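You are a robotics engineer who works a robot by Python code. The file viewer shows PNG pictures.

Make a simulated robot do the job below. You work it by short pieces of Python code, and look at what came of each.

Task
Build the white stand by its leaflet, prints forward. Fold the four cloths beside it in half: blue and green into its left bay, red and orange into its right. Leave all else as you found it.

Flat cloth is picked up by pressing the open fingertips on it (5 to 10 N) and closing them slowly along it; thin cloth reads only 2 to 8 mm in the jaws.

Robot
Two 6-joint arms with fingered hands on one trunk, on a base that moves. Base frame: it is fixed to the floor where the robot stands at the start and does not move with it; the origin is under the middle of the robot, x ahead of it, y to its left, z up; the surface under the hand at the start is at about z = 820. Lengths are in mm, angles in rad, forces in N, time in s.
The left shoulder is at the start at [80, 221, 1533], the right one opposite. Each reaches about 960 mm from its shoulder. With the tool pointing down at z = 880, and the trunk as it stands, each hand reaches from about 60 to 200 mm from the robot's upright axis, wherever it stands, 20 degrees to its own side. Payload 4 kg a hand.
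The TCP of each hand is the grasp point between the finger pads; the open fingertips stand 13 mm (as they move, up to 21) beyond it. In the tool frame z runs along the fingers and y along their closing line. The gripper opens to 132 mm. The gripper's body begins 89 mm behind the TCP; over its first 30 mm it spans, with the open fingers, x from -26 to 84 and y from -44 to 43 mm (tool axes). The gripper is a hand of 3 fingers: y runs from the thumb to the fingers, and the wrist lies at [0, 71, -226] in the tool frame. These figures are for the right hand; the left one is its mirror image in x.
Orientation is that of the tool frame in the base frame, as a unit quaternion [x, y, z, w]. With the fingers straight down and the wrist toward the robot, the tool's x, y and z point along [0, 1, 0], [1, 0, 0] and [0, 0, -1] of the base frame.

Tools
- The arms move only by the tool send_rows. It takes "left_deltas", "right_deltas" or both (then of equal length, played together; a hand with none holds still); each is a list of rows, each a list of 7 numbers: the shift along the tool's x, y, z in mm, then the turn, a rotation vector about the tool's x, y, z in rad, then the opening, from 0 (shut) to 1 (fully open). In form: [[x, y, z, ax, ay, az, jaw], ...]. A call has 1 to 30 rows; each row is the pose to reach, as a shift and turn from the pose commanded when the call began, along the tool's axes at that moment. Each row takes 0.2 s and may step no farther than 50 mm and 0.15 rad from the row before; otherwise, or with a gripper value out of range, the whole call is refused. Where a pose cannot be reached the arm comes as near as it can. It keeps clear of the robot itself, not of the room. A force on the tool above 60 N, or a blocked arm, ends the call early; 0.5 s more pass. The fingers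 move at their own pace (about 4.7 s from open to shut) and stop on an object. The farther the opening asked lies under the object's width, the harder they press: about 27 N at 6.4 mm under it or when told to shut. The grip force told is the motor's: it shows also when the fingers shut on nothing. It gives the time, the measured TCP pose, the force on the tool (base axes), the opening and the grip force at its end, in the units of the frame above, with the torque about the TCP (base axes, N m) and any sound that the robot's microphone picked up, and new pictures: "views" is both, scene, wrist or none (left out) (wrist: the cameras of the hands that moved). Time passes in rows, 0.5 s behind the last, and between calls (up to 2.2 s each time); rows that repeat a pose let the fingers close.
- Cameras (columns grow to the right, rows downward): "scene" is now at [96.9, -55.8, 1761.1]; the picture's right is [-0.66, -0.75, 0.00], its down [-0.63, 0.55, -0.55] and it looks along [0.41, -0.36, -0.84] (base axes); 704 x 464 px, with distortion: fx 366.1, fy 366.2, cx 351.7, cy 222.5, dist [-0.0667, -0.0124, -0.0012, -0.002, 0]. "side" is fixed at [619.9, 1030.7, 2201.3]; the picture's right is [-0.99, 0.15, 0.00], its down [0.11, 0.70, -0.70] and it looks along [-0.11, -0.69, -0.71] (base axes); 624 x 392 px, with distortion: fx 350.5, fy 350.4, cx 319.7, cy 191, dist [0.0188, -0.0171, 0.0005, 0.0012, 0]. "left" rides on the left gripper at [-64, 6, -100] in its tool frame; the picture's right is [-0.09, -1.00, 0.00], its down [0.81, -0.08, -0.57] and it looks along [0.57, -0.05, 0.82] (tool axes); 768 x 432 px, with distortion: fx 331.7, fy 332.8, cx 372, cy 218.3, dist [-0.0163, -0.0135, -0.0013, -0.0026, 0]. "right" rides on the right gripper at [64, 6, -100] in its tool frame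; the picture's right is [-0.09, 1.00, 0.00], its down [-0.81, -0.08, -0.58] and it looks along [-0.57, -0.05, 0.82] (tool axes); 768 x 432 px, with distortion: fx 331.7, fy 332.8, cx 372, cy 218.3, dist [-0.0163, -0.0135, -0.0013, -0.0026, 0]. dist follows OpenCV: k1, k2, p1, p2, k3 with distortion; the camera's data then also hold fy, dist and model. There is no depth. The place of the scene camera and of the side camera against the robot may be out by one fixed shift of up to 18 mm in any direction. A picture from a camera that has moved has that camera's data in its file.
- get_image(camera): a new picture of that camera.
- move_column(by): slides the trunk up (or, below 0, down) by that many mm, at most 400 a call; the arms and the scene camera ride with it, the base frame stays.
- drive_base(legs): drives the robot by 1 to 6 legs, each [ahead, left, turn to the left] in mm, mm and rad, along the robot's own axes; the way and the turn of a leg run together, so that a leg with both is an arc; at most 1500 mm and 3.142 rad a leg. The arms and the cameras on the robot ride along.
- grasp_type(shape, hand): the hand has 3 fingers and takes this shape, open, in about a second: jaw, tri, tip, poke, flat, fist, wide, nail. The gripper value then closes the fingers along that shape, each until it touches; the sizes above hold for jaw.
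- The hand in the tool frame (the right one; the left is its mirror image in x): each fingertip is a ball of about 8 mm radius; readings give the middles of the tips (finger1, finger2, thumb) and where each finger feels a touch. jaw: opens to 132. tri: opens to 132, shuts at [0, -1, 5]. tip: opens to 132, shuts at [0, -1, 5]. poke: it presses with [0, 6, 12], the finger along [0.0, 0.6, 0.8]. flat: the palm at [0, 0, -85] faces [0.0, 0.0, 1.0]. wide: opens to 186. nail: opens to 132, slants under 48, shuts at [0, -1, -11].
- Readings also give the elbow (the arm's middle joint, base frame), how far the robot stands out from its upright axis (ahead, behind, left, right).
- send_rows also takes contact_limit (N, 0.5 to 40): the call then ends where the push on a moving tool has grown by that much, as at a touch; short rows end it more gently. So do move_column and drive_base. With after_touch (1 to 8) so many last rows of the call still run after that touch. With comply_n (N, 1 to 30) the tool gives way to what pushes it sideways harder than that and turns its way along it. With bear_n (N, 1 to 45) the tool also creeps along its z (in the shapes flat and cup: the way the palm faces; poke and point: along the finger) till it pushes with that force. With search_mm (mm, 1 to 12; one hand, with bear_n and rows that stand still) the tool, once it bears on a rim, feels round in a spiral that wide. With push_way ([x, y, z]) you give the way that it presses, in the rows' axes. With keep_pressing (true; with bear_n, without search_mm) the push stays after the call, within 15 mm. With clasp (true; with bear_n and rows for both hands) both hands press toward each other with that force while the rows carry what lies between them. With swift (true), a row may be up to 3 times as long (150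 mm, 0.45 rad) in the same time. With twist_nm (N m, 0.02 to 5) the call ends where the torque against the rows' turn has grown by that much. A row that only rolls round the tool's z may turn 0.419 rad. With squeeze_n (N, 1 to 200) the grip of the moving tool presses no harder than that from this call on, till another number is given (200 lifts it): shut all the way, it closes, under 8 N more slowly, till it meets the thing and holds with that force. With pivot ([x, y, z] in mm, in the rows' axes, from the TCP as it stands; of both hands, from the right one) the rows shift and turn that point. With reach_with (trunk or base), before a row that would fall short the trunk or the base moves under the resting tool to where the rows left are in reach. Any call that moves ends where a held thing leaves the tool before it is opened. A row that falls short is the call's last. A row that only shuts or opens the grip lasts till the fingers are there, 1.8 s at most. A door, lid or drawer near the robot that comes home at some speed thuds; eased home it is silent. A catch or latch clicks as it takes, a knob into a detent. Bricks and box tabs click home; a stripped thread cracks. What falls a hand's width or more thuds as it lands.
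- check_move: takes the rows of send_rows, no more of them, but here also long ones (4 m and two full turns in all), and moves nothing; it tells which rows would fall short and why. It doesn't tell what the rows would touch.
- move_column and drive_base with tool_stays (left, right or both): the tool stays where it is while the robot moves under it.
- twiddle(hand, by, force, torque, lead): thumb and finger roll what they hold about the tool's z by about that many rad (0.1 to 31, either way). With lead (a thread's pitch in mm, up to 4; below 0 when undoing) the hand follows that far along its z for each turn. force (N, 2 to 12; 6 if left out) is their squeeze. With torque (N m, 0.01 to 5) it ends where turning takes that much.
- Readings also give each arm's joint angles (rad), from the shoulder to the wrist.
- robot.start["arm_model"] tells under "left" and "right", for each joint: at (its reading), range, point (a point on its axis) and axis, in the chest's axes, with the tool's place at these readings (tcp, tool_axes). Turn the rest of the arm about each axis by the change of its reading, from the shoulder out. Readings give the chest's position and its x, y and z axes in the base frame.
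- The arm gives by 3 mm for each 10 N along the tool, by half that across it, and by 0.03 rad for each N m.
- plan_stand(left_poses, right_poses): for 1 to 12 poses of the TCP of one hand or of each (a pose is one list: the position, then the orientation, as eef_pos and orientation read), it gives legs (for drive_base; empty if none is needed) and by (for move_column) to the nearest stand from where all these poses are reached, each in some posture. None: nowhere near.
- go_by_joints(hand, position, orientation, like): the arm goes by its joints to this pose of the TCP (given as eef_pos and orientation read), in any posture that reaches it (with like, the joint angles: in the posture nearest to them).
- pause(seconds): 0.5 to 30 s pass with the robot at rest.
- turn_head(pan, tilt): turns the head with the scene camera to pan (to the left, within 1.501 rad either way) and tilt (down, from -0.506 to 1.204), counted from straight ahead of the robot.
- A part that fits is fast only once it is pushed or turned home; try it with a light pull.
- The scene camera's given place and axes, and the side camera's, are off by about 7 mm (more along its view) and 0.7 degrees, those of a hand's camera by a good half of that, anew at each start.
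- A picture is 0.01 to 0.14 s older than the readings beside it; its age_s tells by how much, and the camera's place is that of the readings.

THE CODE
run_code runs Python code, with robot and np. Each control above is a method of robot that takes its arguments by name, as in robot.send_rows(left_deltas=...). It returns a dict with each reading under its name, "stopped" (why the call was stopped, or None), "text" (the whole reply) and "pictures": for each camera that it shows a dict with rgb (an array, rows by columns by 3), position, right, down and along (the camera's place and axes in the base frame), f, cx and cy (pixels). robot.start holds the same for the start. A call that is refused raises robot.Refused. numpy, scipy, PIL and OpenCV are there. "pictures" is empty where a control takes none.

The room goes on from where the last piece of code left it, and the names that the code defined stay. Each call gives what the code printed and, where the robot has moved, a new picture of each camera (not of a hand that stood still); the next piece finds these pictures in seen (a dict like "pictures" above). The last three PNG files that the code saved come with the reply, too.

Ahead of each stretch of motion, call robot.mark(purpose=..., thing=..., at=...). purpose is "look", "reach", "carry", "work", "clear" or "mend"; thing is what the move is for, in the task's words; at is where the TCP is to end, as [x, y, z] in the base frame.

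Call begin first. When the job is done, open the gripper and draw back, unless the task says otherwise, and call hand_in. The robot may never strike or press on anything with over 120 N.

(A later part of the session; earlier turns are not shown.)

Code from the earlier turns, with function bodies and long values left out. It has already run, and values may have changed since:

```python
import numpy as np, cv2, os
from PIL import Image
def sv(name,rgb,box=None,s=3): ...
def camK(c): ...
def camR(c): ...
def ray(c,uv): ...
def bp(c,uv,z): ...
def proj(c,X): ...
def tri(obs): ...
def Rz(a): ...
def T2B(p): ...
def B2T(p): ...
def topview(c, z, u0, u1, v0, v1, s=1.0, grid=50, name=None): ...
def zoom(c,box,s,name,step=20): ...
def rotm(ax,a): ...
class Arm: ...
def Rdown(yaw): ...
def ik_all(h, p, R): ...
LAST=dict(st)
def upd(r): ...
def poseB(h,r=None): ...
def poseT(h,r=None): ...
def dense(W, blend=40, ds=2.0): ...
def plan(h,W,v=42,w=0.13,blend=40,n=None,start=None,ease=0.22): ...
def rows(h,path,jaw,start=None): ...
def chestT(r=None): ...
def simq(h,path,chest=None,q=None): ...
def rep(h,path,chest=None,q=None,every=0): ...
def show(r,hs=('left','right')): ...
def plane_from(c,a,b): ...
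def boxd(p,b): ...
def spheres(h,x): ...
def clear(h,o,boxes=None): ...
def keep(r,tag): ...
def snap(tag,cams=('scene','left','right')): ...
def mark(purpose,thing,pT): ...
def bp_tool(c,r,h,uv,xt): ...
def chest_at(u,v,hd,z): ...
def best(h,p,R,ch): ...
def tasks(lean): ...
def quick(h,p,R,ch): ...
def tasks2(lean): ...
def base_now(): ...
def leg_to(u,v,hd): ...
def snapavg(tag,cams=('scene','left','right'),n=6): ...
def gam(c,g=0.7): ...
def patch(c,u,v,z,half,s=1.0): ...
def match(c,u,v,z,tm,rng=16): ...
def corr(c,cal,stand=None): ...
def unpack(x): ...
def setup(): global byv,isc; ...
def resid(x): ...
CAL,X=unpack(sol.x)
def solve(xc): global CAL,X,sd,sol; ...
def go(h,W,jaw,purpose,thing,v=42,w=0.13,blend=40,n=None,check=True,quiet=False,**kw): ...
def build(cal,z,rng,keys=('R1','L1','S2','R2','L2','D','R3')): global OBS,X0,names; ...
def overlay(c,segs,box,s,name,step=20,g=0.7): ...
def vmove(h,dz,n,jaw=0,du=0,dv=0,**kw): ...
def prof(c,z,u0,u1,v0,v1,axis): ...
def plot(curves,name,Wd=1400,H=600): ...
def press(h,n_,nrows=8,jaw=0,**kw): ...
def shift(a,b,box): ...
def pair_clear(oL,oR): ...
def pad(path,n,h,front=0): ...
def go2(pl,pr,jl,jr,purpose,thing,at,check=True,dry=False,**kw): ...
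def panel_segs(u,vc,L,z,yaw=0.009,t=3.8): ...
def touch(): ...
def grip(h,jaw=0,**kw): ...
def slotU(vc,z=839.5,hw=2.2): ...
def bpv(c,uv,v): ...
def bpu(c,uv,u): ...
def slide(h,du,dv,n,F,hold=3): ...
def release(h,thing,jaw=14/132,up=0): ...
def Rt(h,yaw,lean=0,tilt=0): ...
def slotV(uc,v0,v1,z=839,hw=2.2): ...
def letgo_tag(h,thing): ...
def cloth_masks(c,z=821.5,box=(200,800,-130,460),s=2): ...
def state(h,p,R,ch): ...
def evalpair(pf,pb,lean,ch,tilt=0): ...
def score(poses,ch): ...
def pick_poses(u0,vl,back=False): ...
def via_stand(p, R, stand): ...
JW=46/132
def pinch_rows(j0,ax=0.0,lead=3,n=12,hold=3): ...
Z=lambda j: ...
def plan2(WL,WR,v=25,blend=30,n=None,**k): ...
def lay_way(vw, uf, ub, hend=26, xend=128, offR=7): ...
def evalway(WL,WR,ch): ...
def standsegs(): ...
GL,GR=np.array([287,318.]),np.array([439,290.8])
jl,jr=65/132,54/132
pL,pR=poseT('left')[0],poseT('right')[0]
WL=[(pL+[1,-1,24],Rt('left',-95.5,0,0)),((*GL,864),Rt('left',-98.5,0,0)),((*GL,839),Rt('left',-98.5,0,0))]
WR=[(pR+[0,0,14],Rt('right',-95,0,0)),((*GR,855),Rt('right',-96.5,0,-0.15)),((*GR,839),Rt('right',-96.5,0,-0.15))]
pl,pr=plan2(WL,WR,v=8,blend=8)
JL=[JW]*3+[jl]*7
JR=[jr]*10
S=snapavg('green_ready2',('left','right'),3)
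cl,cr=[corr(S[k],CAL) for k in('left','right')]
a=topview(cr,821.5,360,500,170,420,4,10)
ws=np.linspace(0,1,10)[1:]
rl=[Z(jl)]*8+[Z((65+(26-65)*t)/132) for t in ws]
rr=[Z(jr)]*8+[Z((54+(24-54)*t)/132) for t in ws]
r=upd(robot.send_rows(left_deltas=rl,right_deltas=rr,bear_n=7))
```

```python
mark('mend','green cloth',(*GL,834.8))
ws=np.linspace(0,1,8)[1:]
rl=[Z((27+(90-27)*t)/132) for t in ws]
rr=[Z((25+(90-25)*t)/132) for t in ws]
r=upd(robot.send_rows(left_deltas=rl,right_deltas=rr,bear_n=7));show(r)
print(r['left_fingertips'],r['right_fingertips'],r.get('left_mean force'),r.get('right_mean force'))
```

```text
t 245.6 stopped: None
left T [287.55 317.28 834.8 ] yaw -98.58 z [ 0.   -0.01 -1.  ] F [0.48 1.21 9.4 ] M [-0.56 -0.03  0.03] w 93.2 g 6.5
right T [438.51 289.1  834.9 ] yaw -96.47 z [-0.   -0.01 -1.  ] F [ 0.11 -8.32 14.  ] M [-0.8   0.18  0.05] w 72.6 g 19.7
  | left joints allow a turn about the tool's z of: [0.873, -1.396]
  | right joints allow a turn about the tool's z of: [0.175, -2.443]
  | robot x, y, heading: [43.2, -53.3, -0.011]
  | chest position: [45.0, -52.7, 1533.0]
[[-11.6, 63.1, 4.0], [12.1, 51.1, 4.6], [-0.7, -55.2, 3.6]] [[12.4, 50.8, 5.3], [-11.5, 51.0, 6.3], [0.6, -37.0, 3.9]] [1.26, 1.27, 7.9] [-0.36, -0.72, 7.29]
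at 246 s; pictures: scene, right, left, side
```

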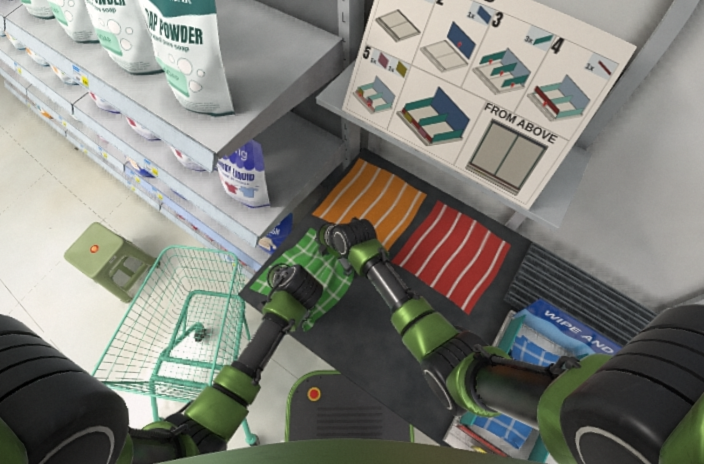

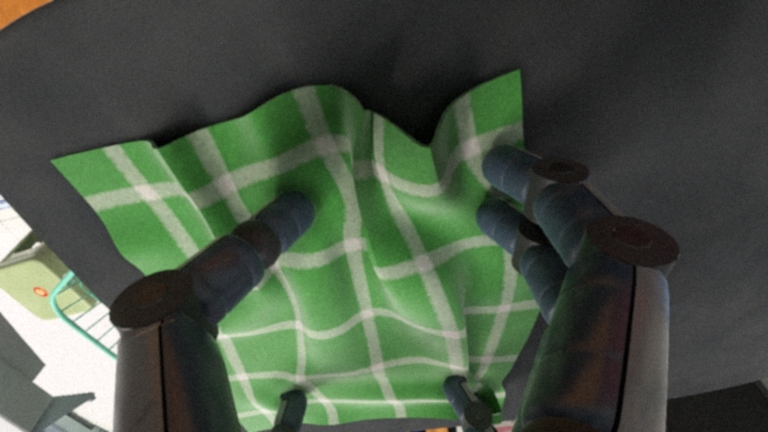

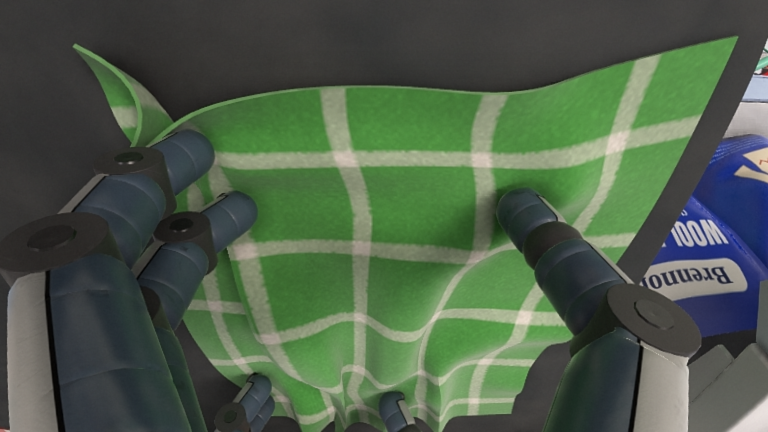

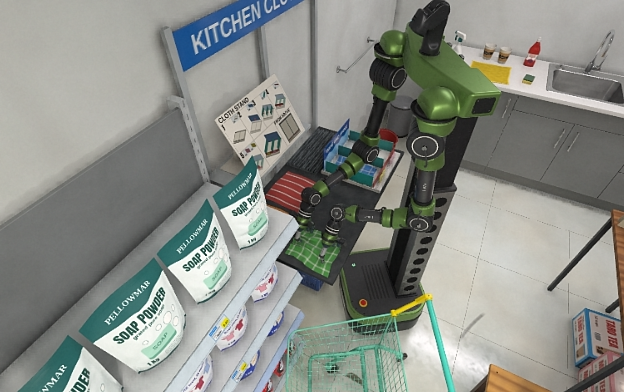

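```python
j=90/132
rl=[[0,0,-4,0,0,0,j],[0,0,-14,0,0,0,j],[0,0,-28,0,0,0,j],[0,0,-36,0,0,0,j]]
r=upd(robot.send_rows(left_deltas=rl,right_deltas=rl));show(r)
S=snapavg('green_up',('left','right','scene'),4)
cs,cl,cr=[corr(S[k],CAL) for k in('scene','left','right')]
Image.fromarray(np.hstack([topview(c,821.5,200,520,170,460,2.5,50) for c in(cl,cr)])).save('tv.png')
```

```text
t 247.9 stopped: None
left T [287.27 318.19 866.9 ] yaw -98.58 z [-0. -0. -1.] F [-0.46  0.29 -0.4 ] M [-0.04 -0.09 -0.01] w 88.3 g 0.0
right T [439.21 291.21 866.6 ] yaw -96.73 z [-0. -0. -1.] F [ 0.88  0.15 -0.6 ] M [-0.02  0.12  0.01] w 89.6 g 0.1
  | left joints allow a turn about the tool's z of: [0.873, -1.222]
  | right joints allow a turn about the tool's z of: [0.175, -4.363]
  | robot x, y, heading: [43.3, -53.2, -0.011]
  | chest position: [47.8, -52.0, 1532.6]
at 248 s; pictures: scene, right, left, side, tv.png
```

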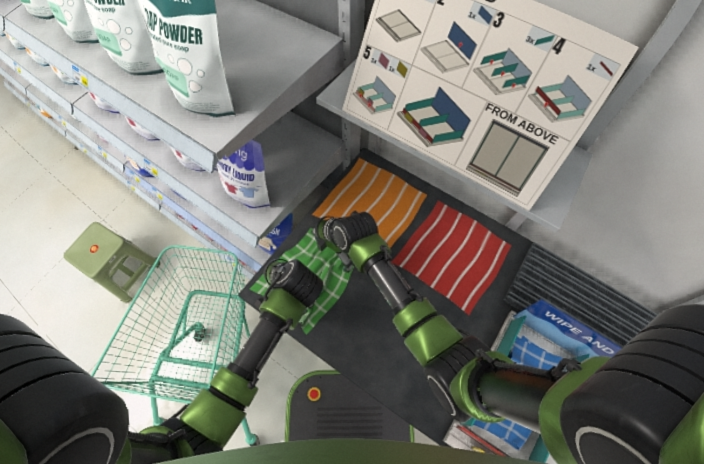

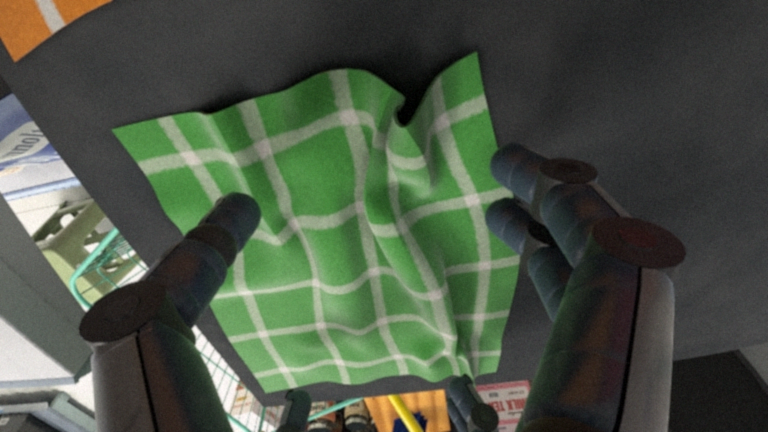

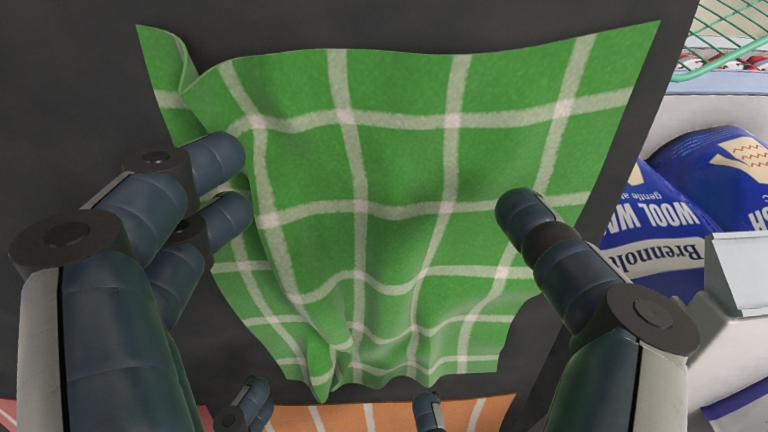

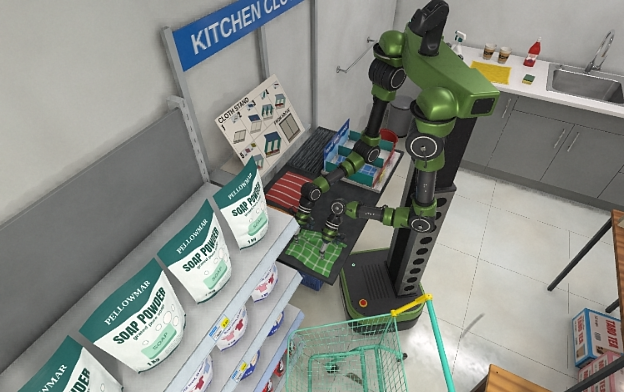

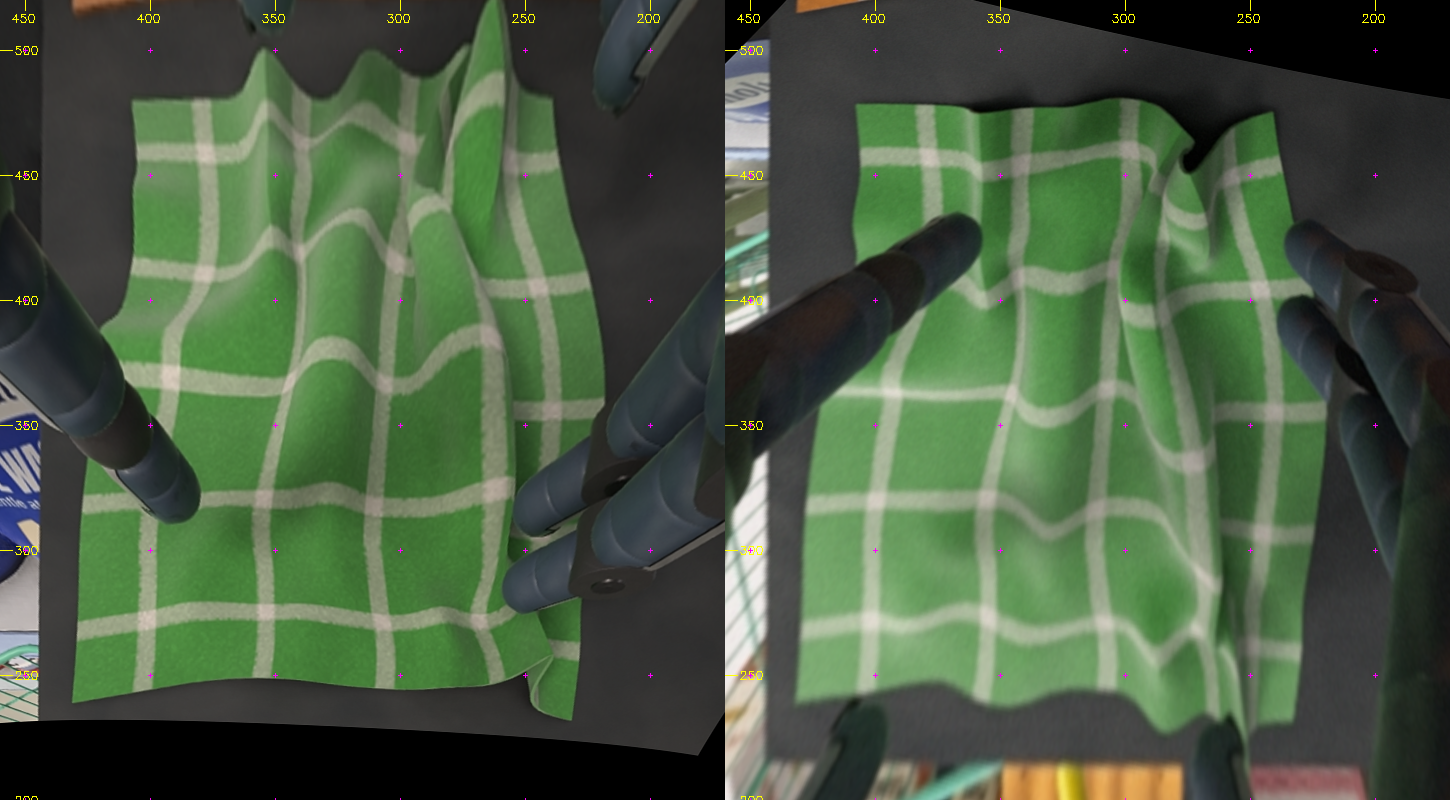

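```python
def tvtri(a,b,u1=520,v1=460,s=2.5,off=725):
    A=T2B(np.array([[u1-a[1]/s,v1-a[0]/s,821.5]]));B=T2B(np.array([[u1-b[1]/s,v1-(b[0]-off)/s,821.5]]))
    X,e=tri([(cl,proj(cl,A)[0]),(cr,proj(cr,B)[0])]);return B2T(X).round(1),np.round(e,1)
for n,a,b in[('r1 0',(383,623),(1103,625)),('r1 -50',(481,620),(1200,632)),('r2 0',(375,505),(1100,508)),('r2 -50',(495,489),(1207,585)),('r3 0',(386,384),(1111,388)),('r3 -50',(488,336),(1195,462)),('r3 -100',(552,410),(1277,412)),('r4 0',(400,265),(1113,270)),('r4 -50',(440,203),(1165,315)),('r4 -100',(540,288),(1253,290)),('r5 0',(410,142),(1130,152)),('r5 -100',(513,163),(1228,175)),('r5 crest',(490,85),(1190,220)),('r3 wave',(330,345),(1050,415)),('r4 wave',(355,215),(1065,285))]:
    print(n,*tvtri(a,b))
zoom(gam(cr,0.7),(300,40,540,400),3,'z1.png',20);zoom(gam(cl,0.7),(120,10,420,420),2.6,'z2.png',20);
```

```text
r1 0 [270.7 307.8 822.1] [0.9 0.9]
r1 -50 [271.1 269.4 824.2] [0.7 0.7]
r2 0 [317.6 310.  822.1] [0.1 0.1]
r2 -50 [312.2 268.7 838.9] [0.4 0.4]
r3 0 [365.6 305.6 822.3] [0.1 0.1]
r3 -50 [360.7 273.1 843.5] [0.4 0.4]
r3 -100 [355.6 239.4 821.9] [0.1 0.1]
r4 0 [412.7 302.3 823. ] [2.2 2.2]
r4 -50 [409.3 286.  841. ] [3. 3.]
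r4 -100 [403.6 246.7 822.1] [2.2 2.2]
r5 0 [459.8 297.  823.7] [0.7 0.7]
r5 -100 [450.6 257.6 824. ] [1.5 1.5]
r5 crest [443.4 273.8 844.7] [0.6 0.6]
r3 wave [367.3 326.4 834.5] [1. 1.]
r4 wave [414.9 319.  834.7] [0.8 0.8]
at 248 s; pictures: z1.png, z2.png
```

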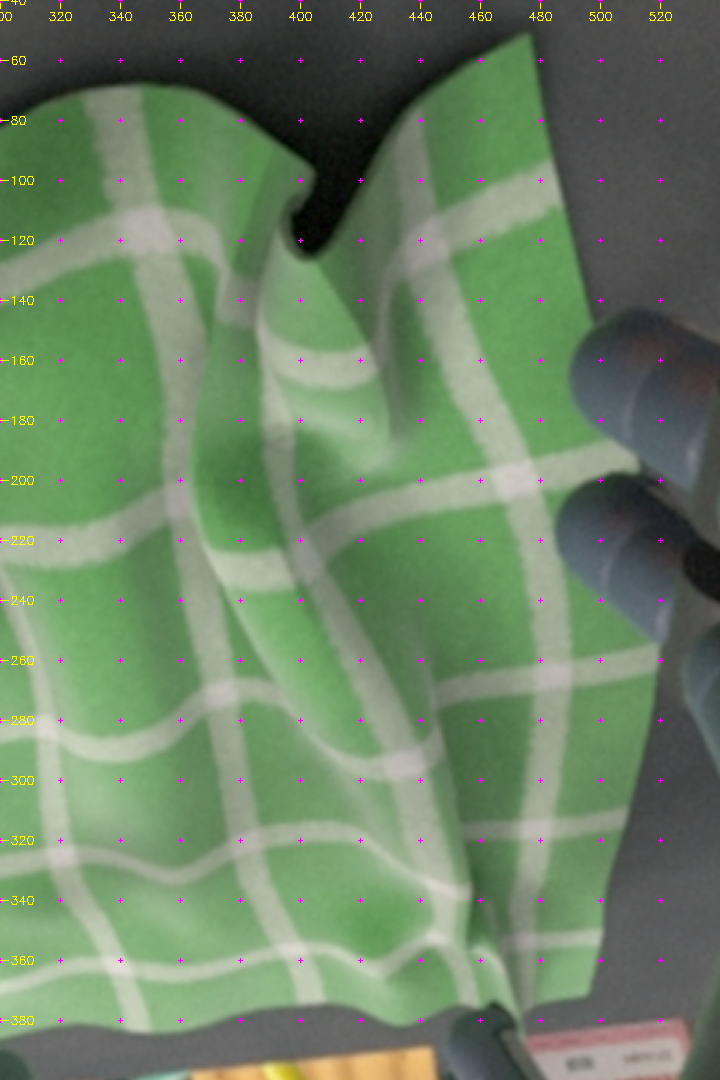

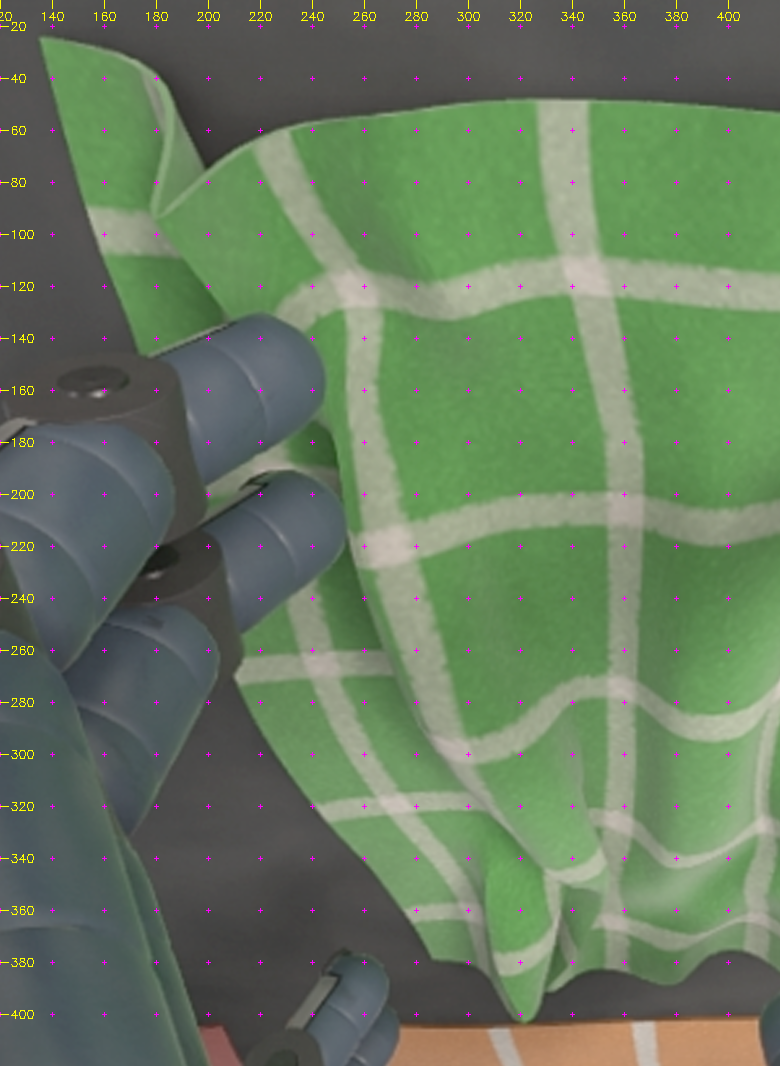

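```python
jd=30/132
def thumb_pose(h,uv,z,yaw=-90.5,tilt=-4,w=30):
    R=Rt(h,yaw,0,tilt);t=np.array([0,-(w/2+8.5),4.0])
    return np.array([uv[0],uv[1],z+8])-R@t,R
pl_,RL=thumb_pose('left',(300,235.5),826);pr_,RR=thumb_pose('right',(440,244.5),826)
print(pl_,pr_,[(pl_+RL@np.array([x,23.5,5])).round(1) for x in(-12,12)])
WL=[(pl_+[0,4,30],RL),(pl_,RL)];WR=[(pr_+[0,4,30],RR),(pr_,RR)]
pl,pr=plan2(WL,WR,v=14,blend=15)
n=len(pl);print(n,np.array([p[0] for p in pl]).round())
go2(pl,pr,jd,jd,'mend','green cloth',pl_,dry=True)
```

```text
[299.8  212.34 839.63] [439.8  221.34 839.63] [array([287.6, 188.7, 836.3]), array([311.6, 188.4, 836.3])]
12 [[288. 316. 867.]
 [289. 308. 867.]
 [290. 295. 868.]
 [292. 281. 868.]
 [294. 267. 868.]
 [295. 253. 869.]
 [297. 239. 869.]
 [299. 226. 869.]
 [300. 215. 863.]
 [300. 214. 850.]
 [300. 213. 842.]
 [300. 212. 840.]]
left 12 rows; err 0.0001 min margins [1.07 0.88 0.82 2.18 0.41 1.27] max dq 0.04563134182295148 end q [-0.79 -0.19  1.61 -0.62 -1.55 -1.35]
right 12 rows; err 0.0000 min margins [1.35 1.13 1.04 2.49 1.04 0.3 ] max dq 0.030258600182965223 end q [-0.44 -0.02  1.44  0.38 -0.89  2.48]
left clearance {'goods': (136, 0, 15)}
right clearance {'leafshelf': (123, 6, 12), 'goods': (148, 0, 18)}
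between arms 26
at 248 s; pictures: scene, side
```

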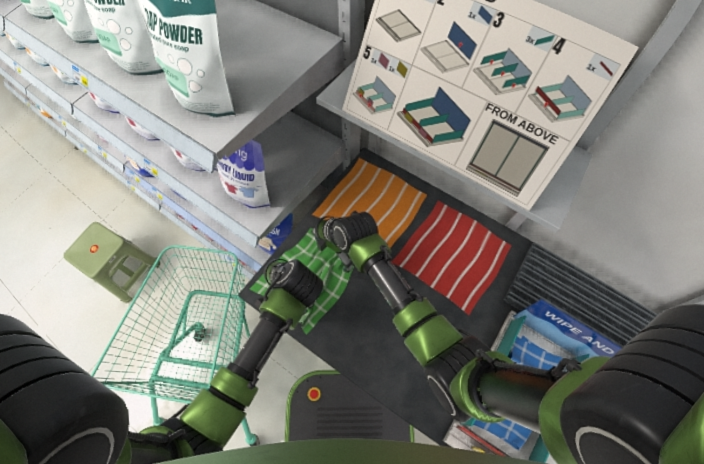

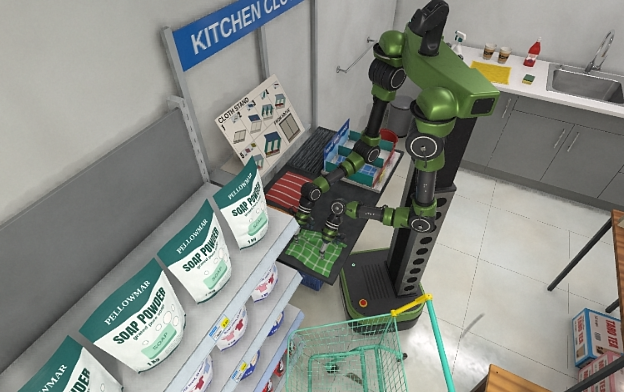

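```python
pl_,RL=thumb_pose('left',(298,235.5),825.5,tilt=-5);pr_,RR=thumb_pose('right',(440,244.5),825.5,tilt=-5)
WL=[(pl_+[0,2,30],RL),(pl_,RL)];WR=[(pr_+[0,2,30],RR),(pr_,RR)]
pl,pr=plan2(WL,WR,v=12,blend=12)
r=go2(pl,pr,jd,jd,'mend','green cloth',pl_)
```

```text
left 15 rows; err 0.0000 min margins [1.09 0.88 0.82 2.18 0.41 1.27] max dq 0.038163926780181434 end q [-0.78 -0.2   1.62 -0.6  -1.54 -1.36]
right 15 rows; err 0.0001 min margins [1.35 1.13 1.04 2.5  1.03 0.3 ] max dq 0.027550296932017382 end q [-0.45 -0.01  1.43  0.36 -0.91  2.49]
left clearance {'goods': (135, 0, 15)}
right clearance {'leafshelf': (122, 8, 12), 'goods': (147, 0, 18)}
between arms 28
t 251.3 stopped: None
left T [297.53 211.45 839.  ] yaw -90.31 z [ 0.   -0.09 -1.  ] F [-0.01  0.36  0.2 ] M [-0.05  0.01  0.  ] w 30.5 g 0.0
right T [440.1  221.04 839.7 ] yaw -90.41 z [-0.   -0.08 -1.  ] F [0.8  0.09 0.5 ] M [0.   0.11 0.03] w 30.5 g 0.2
  | left joints allow a turn about the tool's z of: [1.396, -0.873]
  | right joints allow a turn about the tool's z of: [0.349, -3.316]
  | robot x, y, heading: [43.3, -53.2, -0.011]
  | chest position: [47.3, -52.6, 1532.6]
at 251 s; pictures: scene, right, left, side
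```

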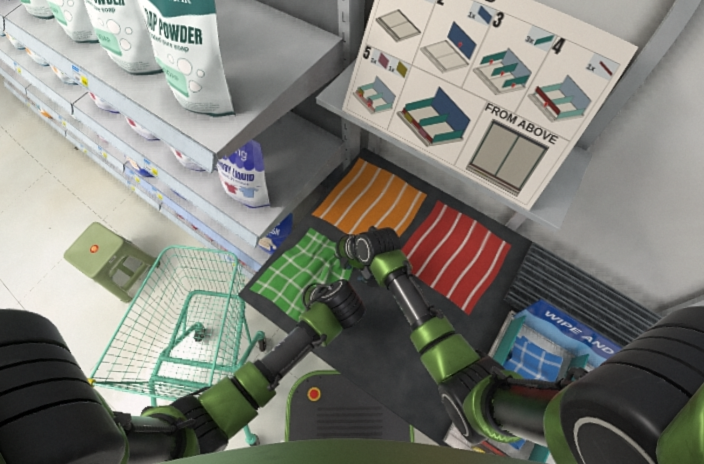

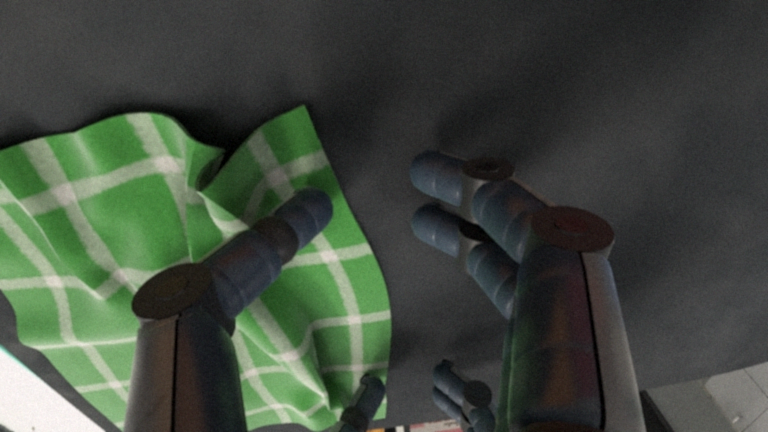

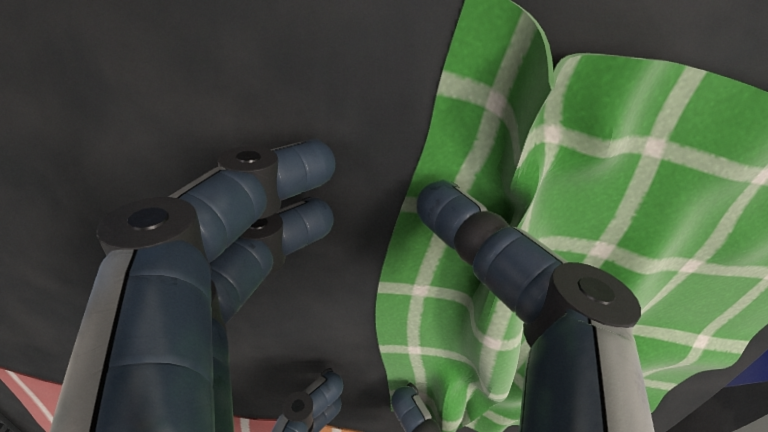

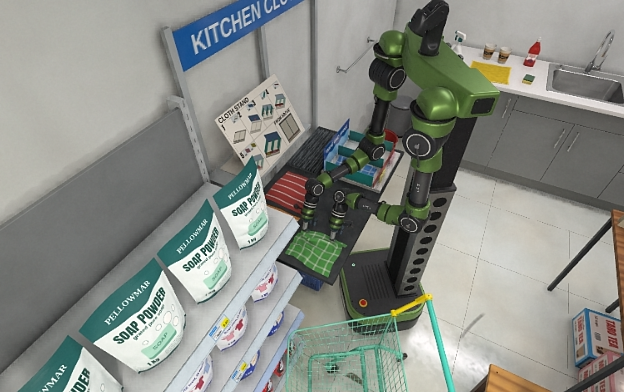

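```python
def wipe_rows(h,d,n,j,still=0):
    p,R=poseT(h);d=np.array(d,float)
    return [Z(j)]*still+[[*map(float,R.T@(d*(i+1)/n)),0,0,0,j] for i in range(n)]
mark('mend','green cloth',poseT('left')[0]+[0,-15,-4])
r=upd(robot.send_rows(left_deltas=wipe_rows('left',(0,-15,0),10,jd,7),right_deltas=wipe_rows('right',(0,-15,0),10,jd,7),bear_n=4));show(r)
print(r['left_fingertips'],r['right_fingertips'])
```

```text
t 255.1 stopped: None
left T [297.91 198.51 837.  ] yaw -90.28 z [ 0.   -0.08 -1.  ] F [0.28 2.68 5.7 ] M [ 0.22  0.01 -0.01] w 30.0 g 0.0
right T [440.17 207.5  836.6 ] yaw -90.31 z [-0.   -0.08 -1.  ] F [0.1  3.78 4.7 ] M [ 0.09  0.06 -0.01] w 30.0 g 0.0
  | left joints allow a turn about the tool's z of: [1.396, -0.873]
  | right joints allow a turn about the tool's z of: [0.349, -2.443]
  | robot x, y, heading: [43.3, -53.2, -0.011]
  | chest position: [47.0, -52.1, 1532.7]
[[-12.3, 23.4, 4.8], [11.5, 22.6, 4.9], [0.5, -25.0, 5.1]] [[11.5, 22.9, 6.4], [-12.2, 23.7, 5.2], [0.1, -23.8, 4.2]]
at 255 s; pictures: scene, right, left, side
```

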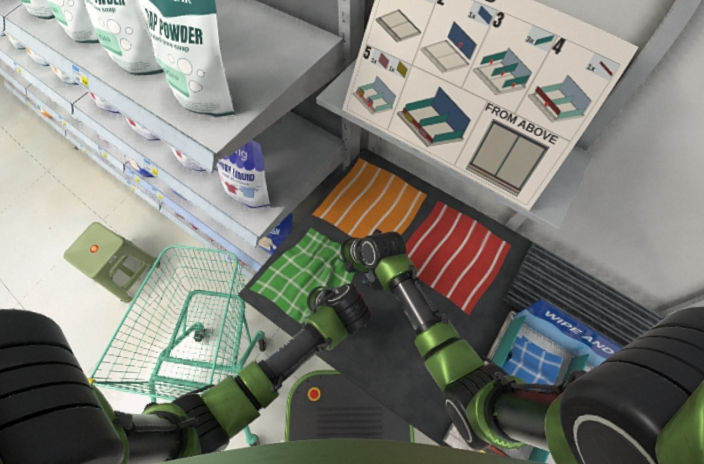

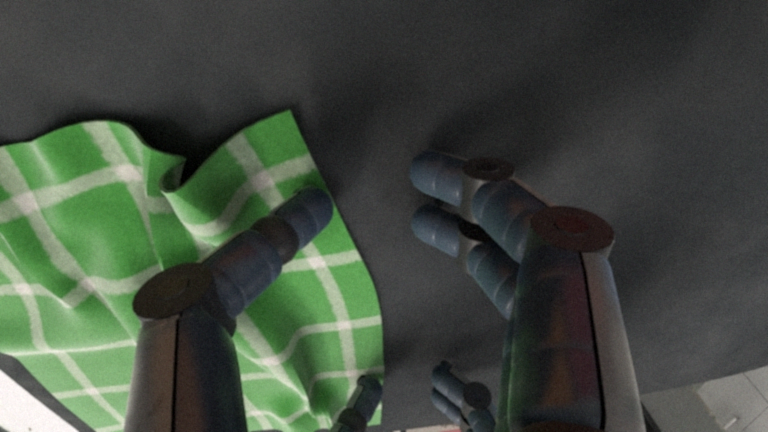

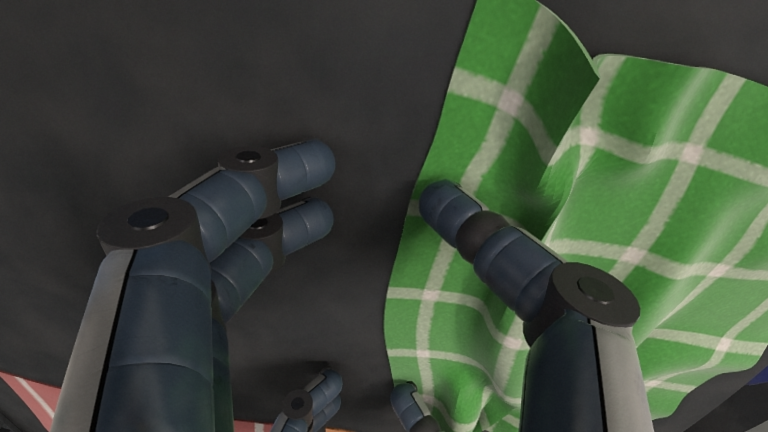

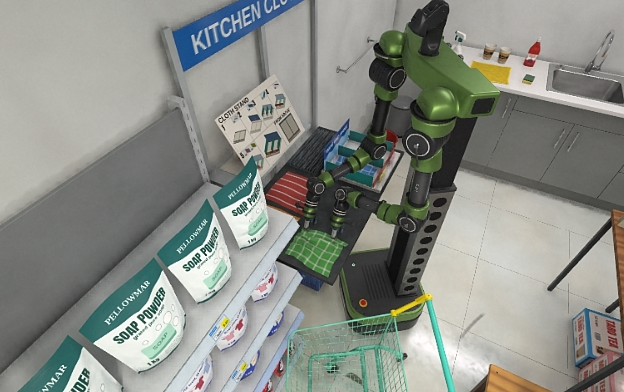

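```python
mark('mend','green cloth',poseT('left')[0]+[0,-30,0])
r=upd(robot.send_rows(left_deltas=wipe_rows('left',(0,-30,0),20,jd),right_deltas=wipe_rows('right',(0,-30,0),20,jd),bear_n=4));show(r)
```

```text
t 259.5 stopped: None
left T [297.42 167.87 836.6 ] yaw -90.17 z [ 0.   -0.08 -1.  ] F [-1.55  3.32  7.3 ] M [ 0.19 -0.05  0.01] w 30.2 g 0.1
right T [439.95 176.82 836.3 ] yaw -90.30 z [-0.   -0.08 -1.  ] F [-0.02  2.58  4.5 ] M [0.11 0.09 0.01] w 30.0 g 0.0
  | left joints allow a turn about the tool's z of: [1.571, -0.873]
  | right joints allow a turn about the tool's z of: [0.349, -2.094]
  | robot x, y, heading: [43.3, -53.2, -0.011]
  | chest position: [46.4, -51.8, 1532.8]
at 260 s; pictures: scene, right, left, side
```

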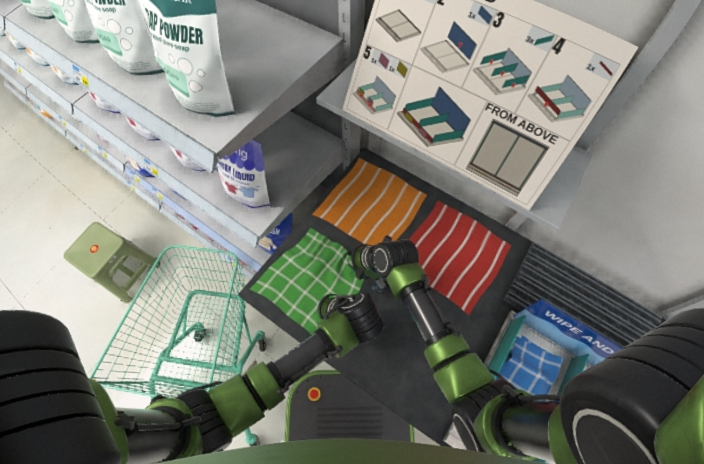

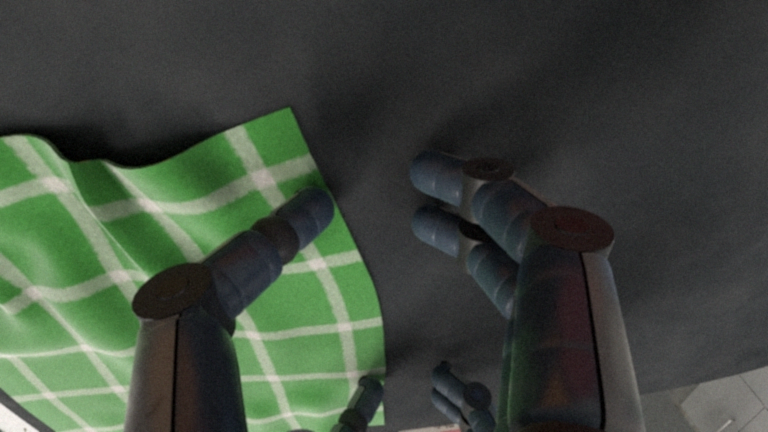

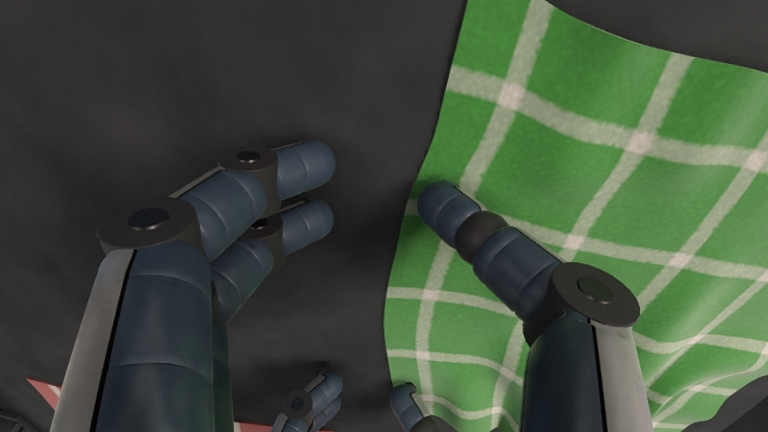

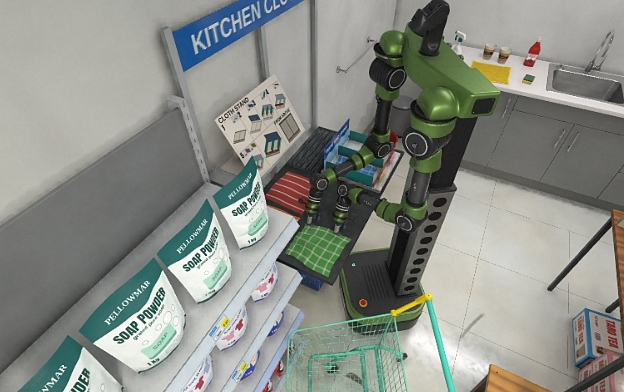

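```python
mark('mend','green cloth',poseT('left')[0]+[0,-46,0])
r=upd(robot.send_rows(left_deltas=wipe_rows('left',(0,-46,0),25,jd),right_deltas=wipe_rows('right',(0,-52,0),25,jd),bear_n=4));show(r)
S=snapavg('green_wiped',('left','right','scene'),4)
cs,cl,cr=[corr(S[k],CAL) for k in('scene','left','right')]
Image.fromarray(np.hstack([topview(c,821.5,200,520,110,430,1.6,50) for c in(cs,cl,cr)])).save('tv.png')
```

```text
t 265.2 stopped: None
left T [297.45 120.68 836.1 ] yaw -90.31 z [ 0.   -0.09 -1.  ] F [ 0.04  0.28 -0.2 ] M [0.02 0.02 0.01] w 30.2 g 0.0
right T [440.46 124.55 836.4 ] yaw -90.30 z [-0.   -0.08 -1.  ] F [0.02 2.86 3.4 ] M [0.03 0.07 0.01] w 30.2 g 0.0
  | left joints allow a turn about the tool's z of: [1.571, -0.698]
  | right joints allow a turn about the tool's z of: [0.349, -1.745]
  | robot x, y, heading: [43.3, -53.2, -0.011]
  | chest position: [46.6, -52.7, 1532.6]
at 265 s; pictures: scene, right, left, side, tv.png
```

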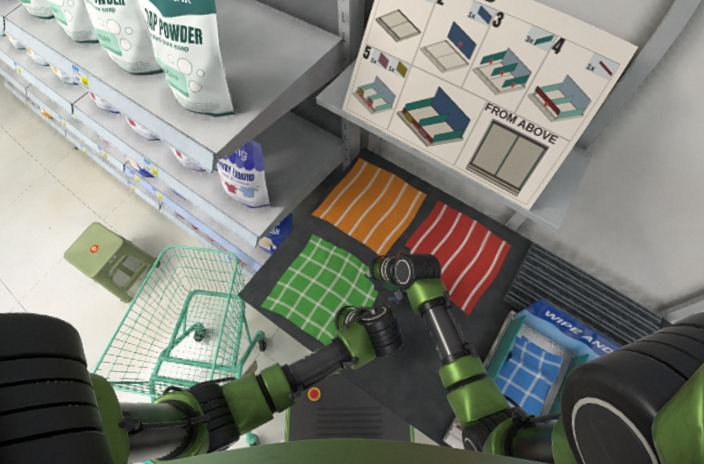

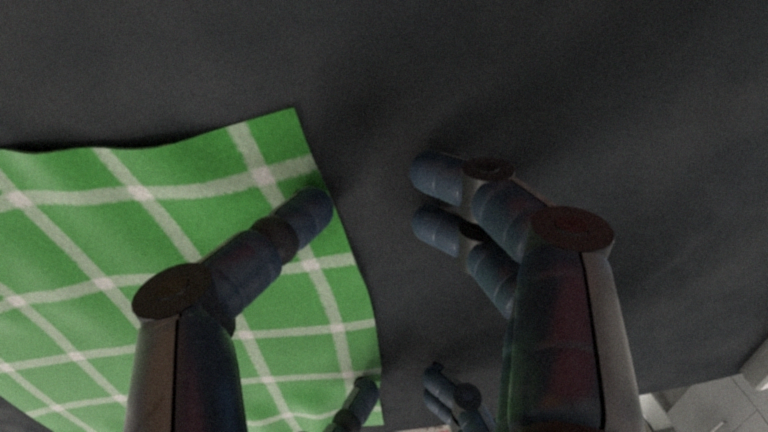

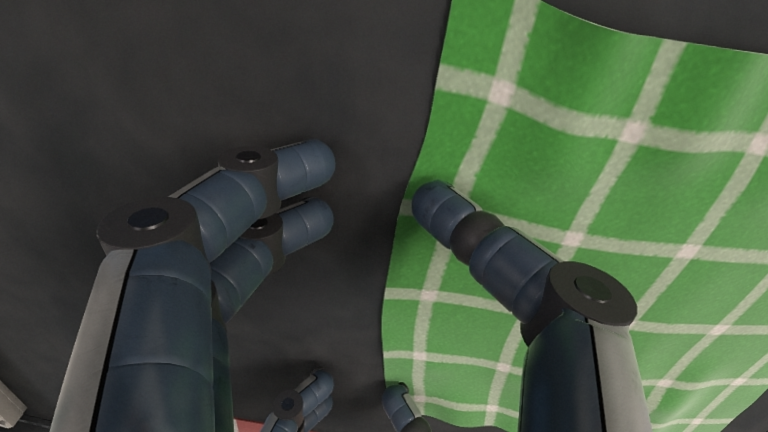

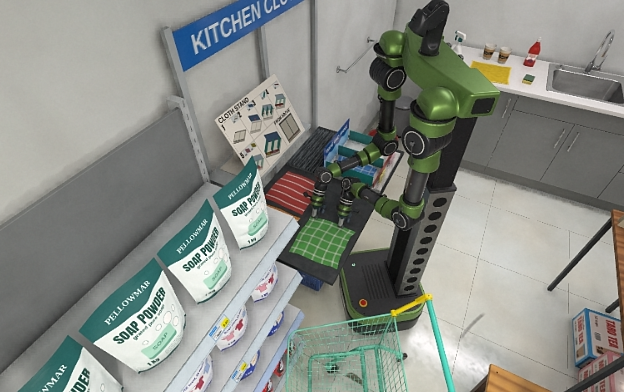

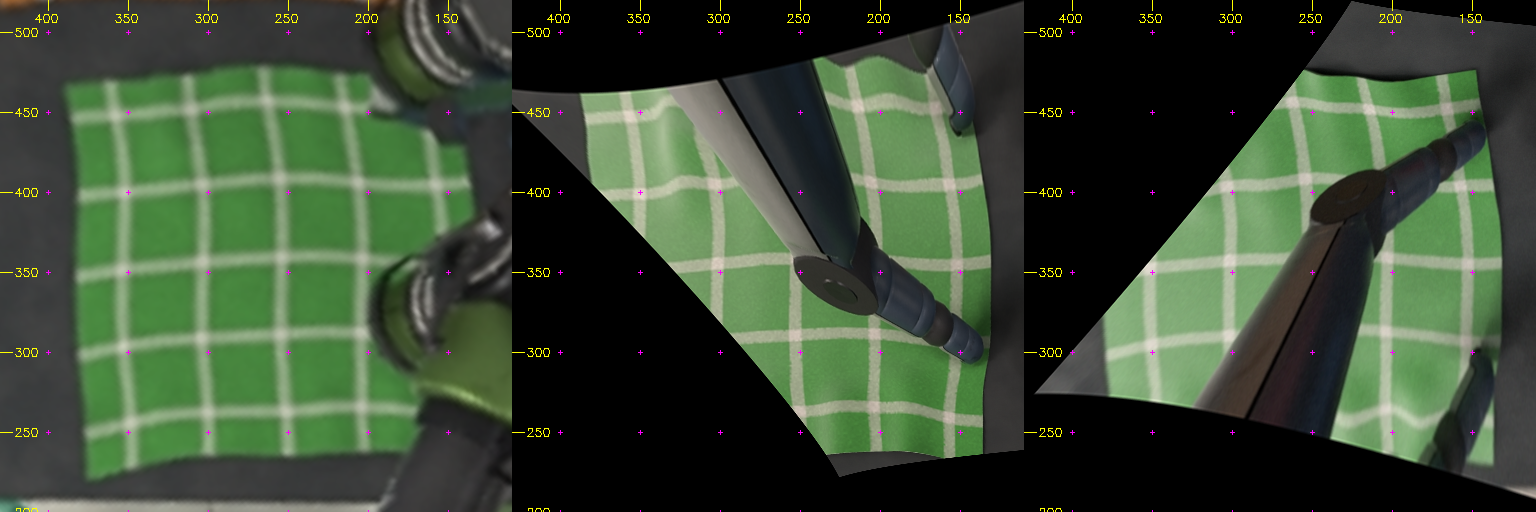

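```python
GL,GR=np.array([276,256.3]),np.array([436,263.8]);yw=-88
pL,RL=poseT('left');pR,RR=poseT('right')
WL=[(pL+[0,0,22],RL),((*GL,858),Rt('left',yw,0,0)),((*GL,839),Rt('left',yw,0,0))]
WR=[(pR+[0,0,22],RR),((*GR,858),Rt('right',yw,0,0)),((*GR,839),Rt('right',yw,0,0))]
pl,pr=plan2(WL,WR,v=20,blend=14)
J=[jd]*2+[JW]*(len(pl)-2)
r=go2(pl,pr,J,J,'reach','green cloth',(*GL,839))
S=snapavg('green_ready3',('left','right'),3)
cl,cr=[corr(S[k],CAL) for k in('left','right')]
a=topview(cl,821.5,220,340,130,390,4,10);b=topview(cr,821.5,380,500,130,390,4,10);Image.fromarray(np.vstack([b,a])).save('tv.png')
for h in('left','right'):
    p,R=poseT(h);print(h,[(p+R@np.array(t)).round(1) for t in LAST[h+'_fingertips']])
```

```text
left 12 rows; err 0.0001 min margins [0.8  0.89 0.85 2.17 0.27 1.61] max dq 0.05387406440158271 end q [-0.7  -0.25  1.65 -0.69 -1.52 -1.37]
right 12 rows; err 0.0001 min margins [1.39 0.92 0.88 2.4  1.   0.56] max dq 0.05568322313932117 end q [-0.48  0.05  1.35  0.45 -0.82  2.42]
left clearance {}
right clearance {'leafshelf': (125, 2, 12)}
between arms 19
t 268.2 stopped: None
left T [276.33 256.49 839.3 ] yaw -87.99 z [-0.  0. -1.] F [-0.29  0.4   0.  ] M [-0.03 -0.04 -0.02] w 44.8 g 0.1
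right T [435.56 262.36 837.4 ] yaw -87.99 z [-0.   -0.01 -1.  ] F [ 0.45  0.57 -0.2 ] M [-0.09  0.08  0.02] w 44.8 g 0.1
  | left joints allow a turn about the tool's z of: [1.222, -1.047]
  | right joints allow a turn about the tool's z of: [0.349, -3.84]
  | robot x, y, heading: [43.3, -53.2, -0.011]
  | chest position: [47.2, -52.3, 1532.6]
left [array([264.9, 224.9, 834.1]), array([289.5, 226. , 834.3]), array([275.2, 288.1, 836.1])]
right [array([448.6, 232.8, 831.4]), array([424.1, 231.1, 832.5]), array([434.8, 294.4, 832.3])]
at 268 s; pictures: scene, right, left, side, tv.png
```

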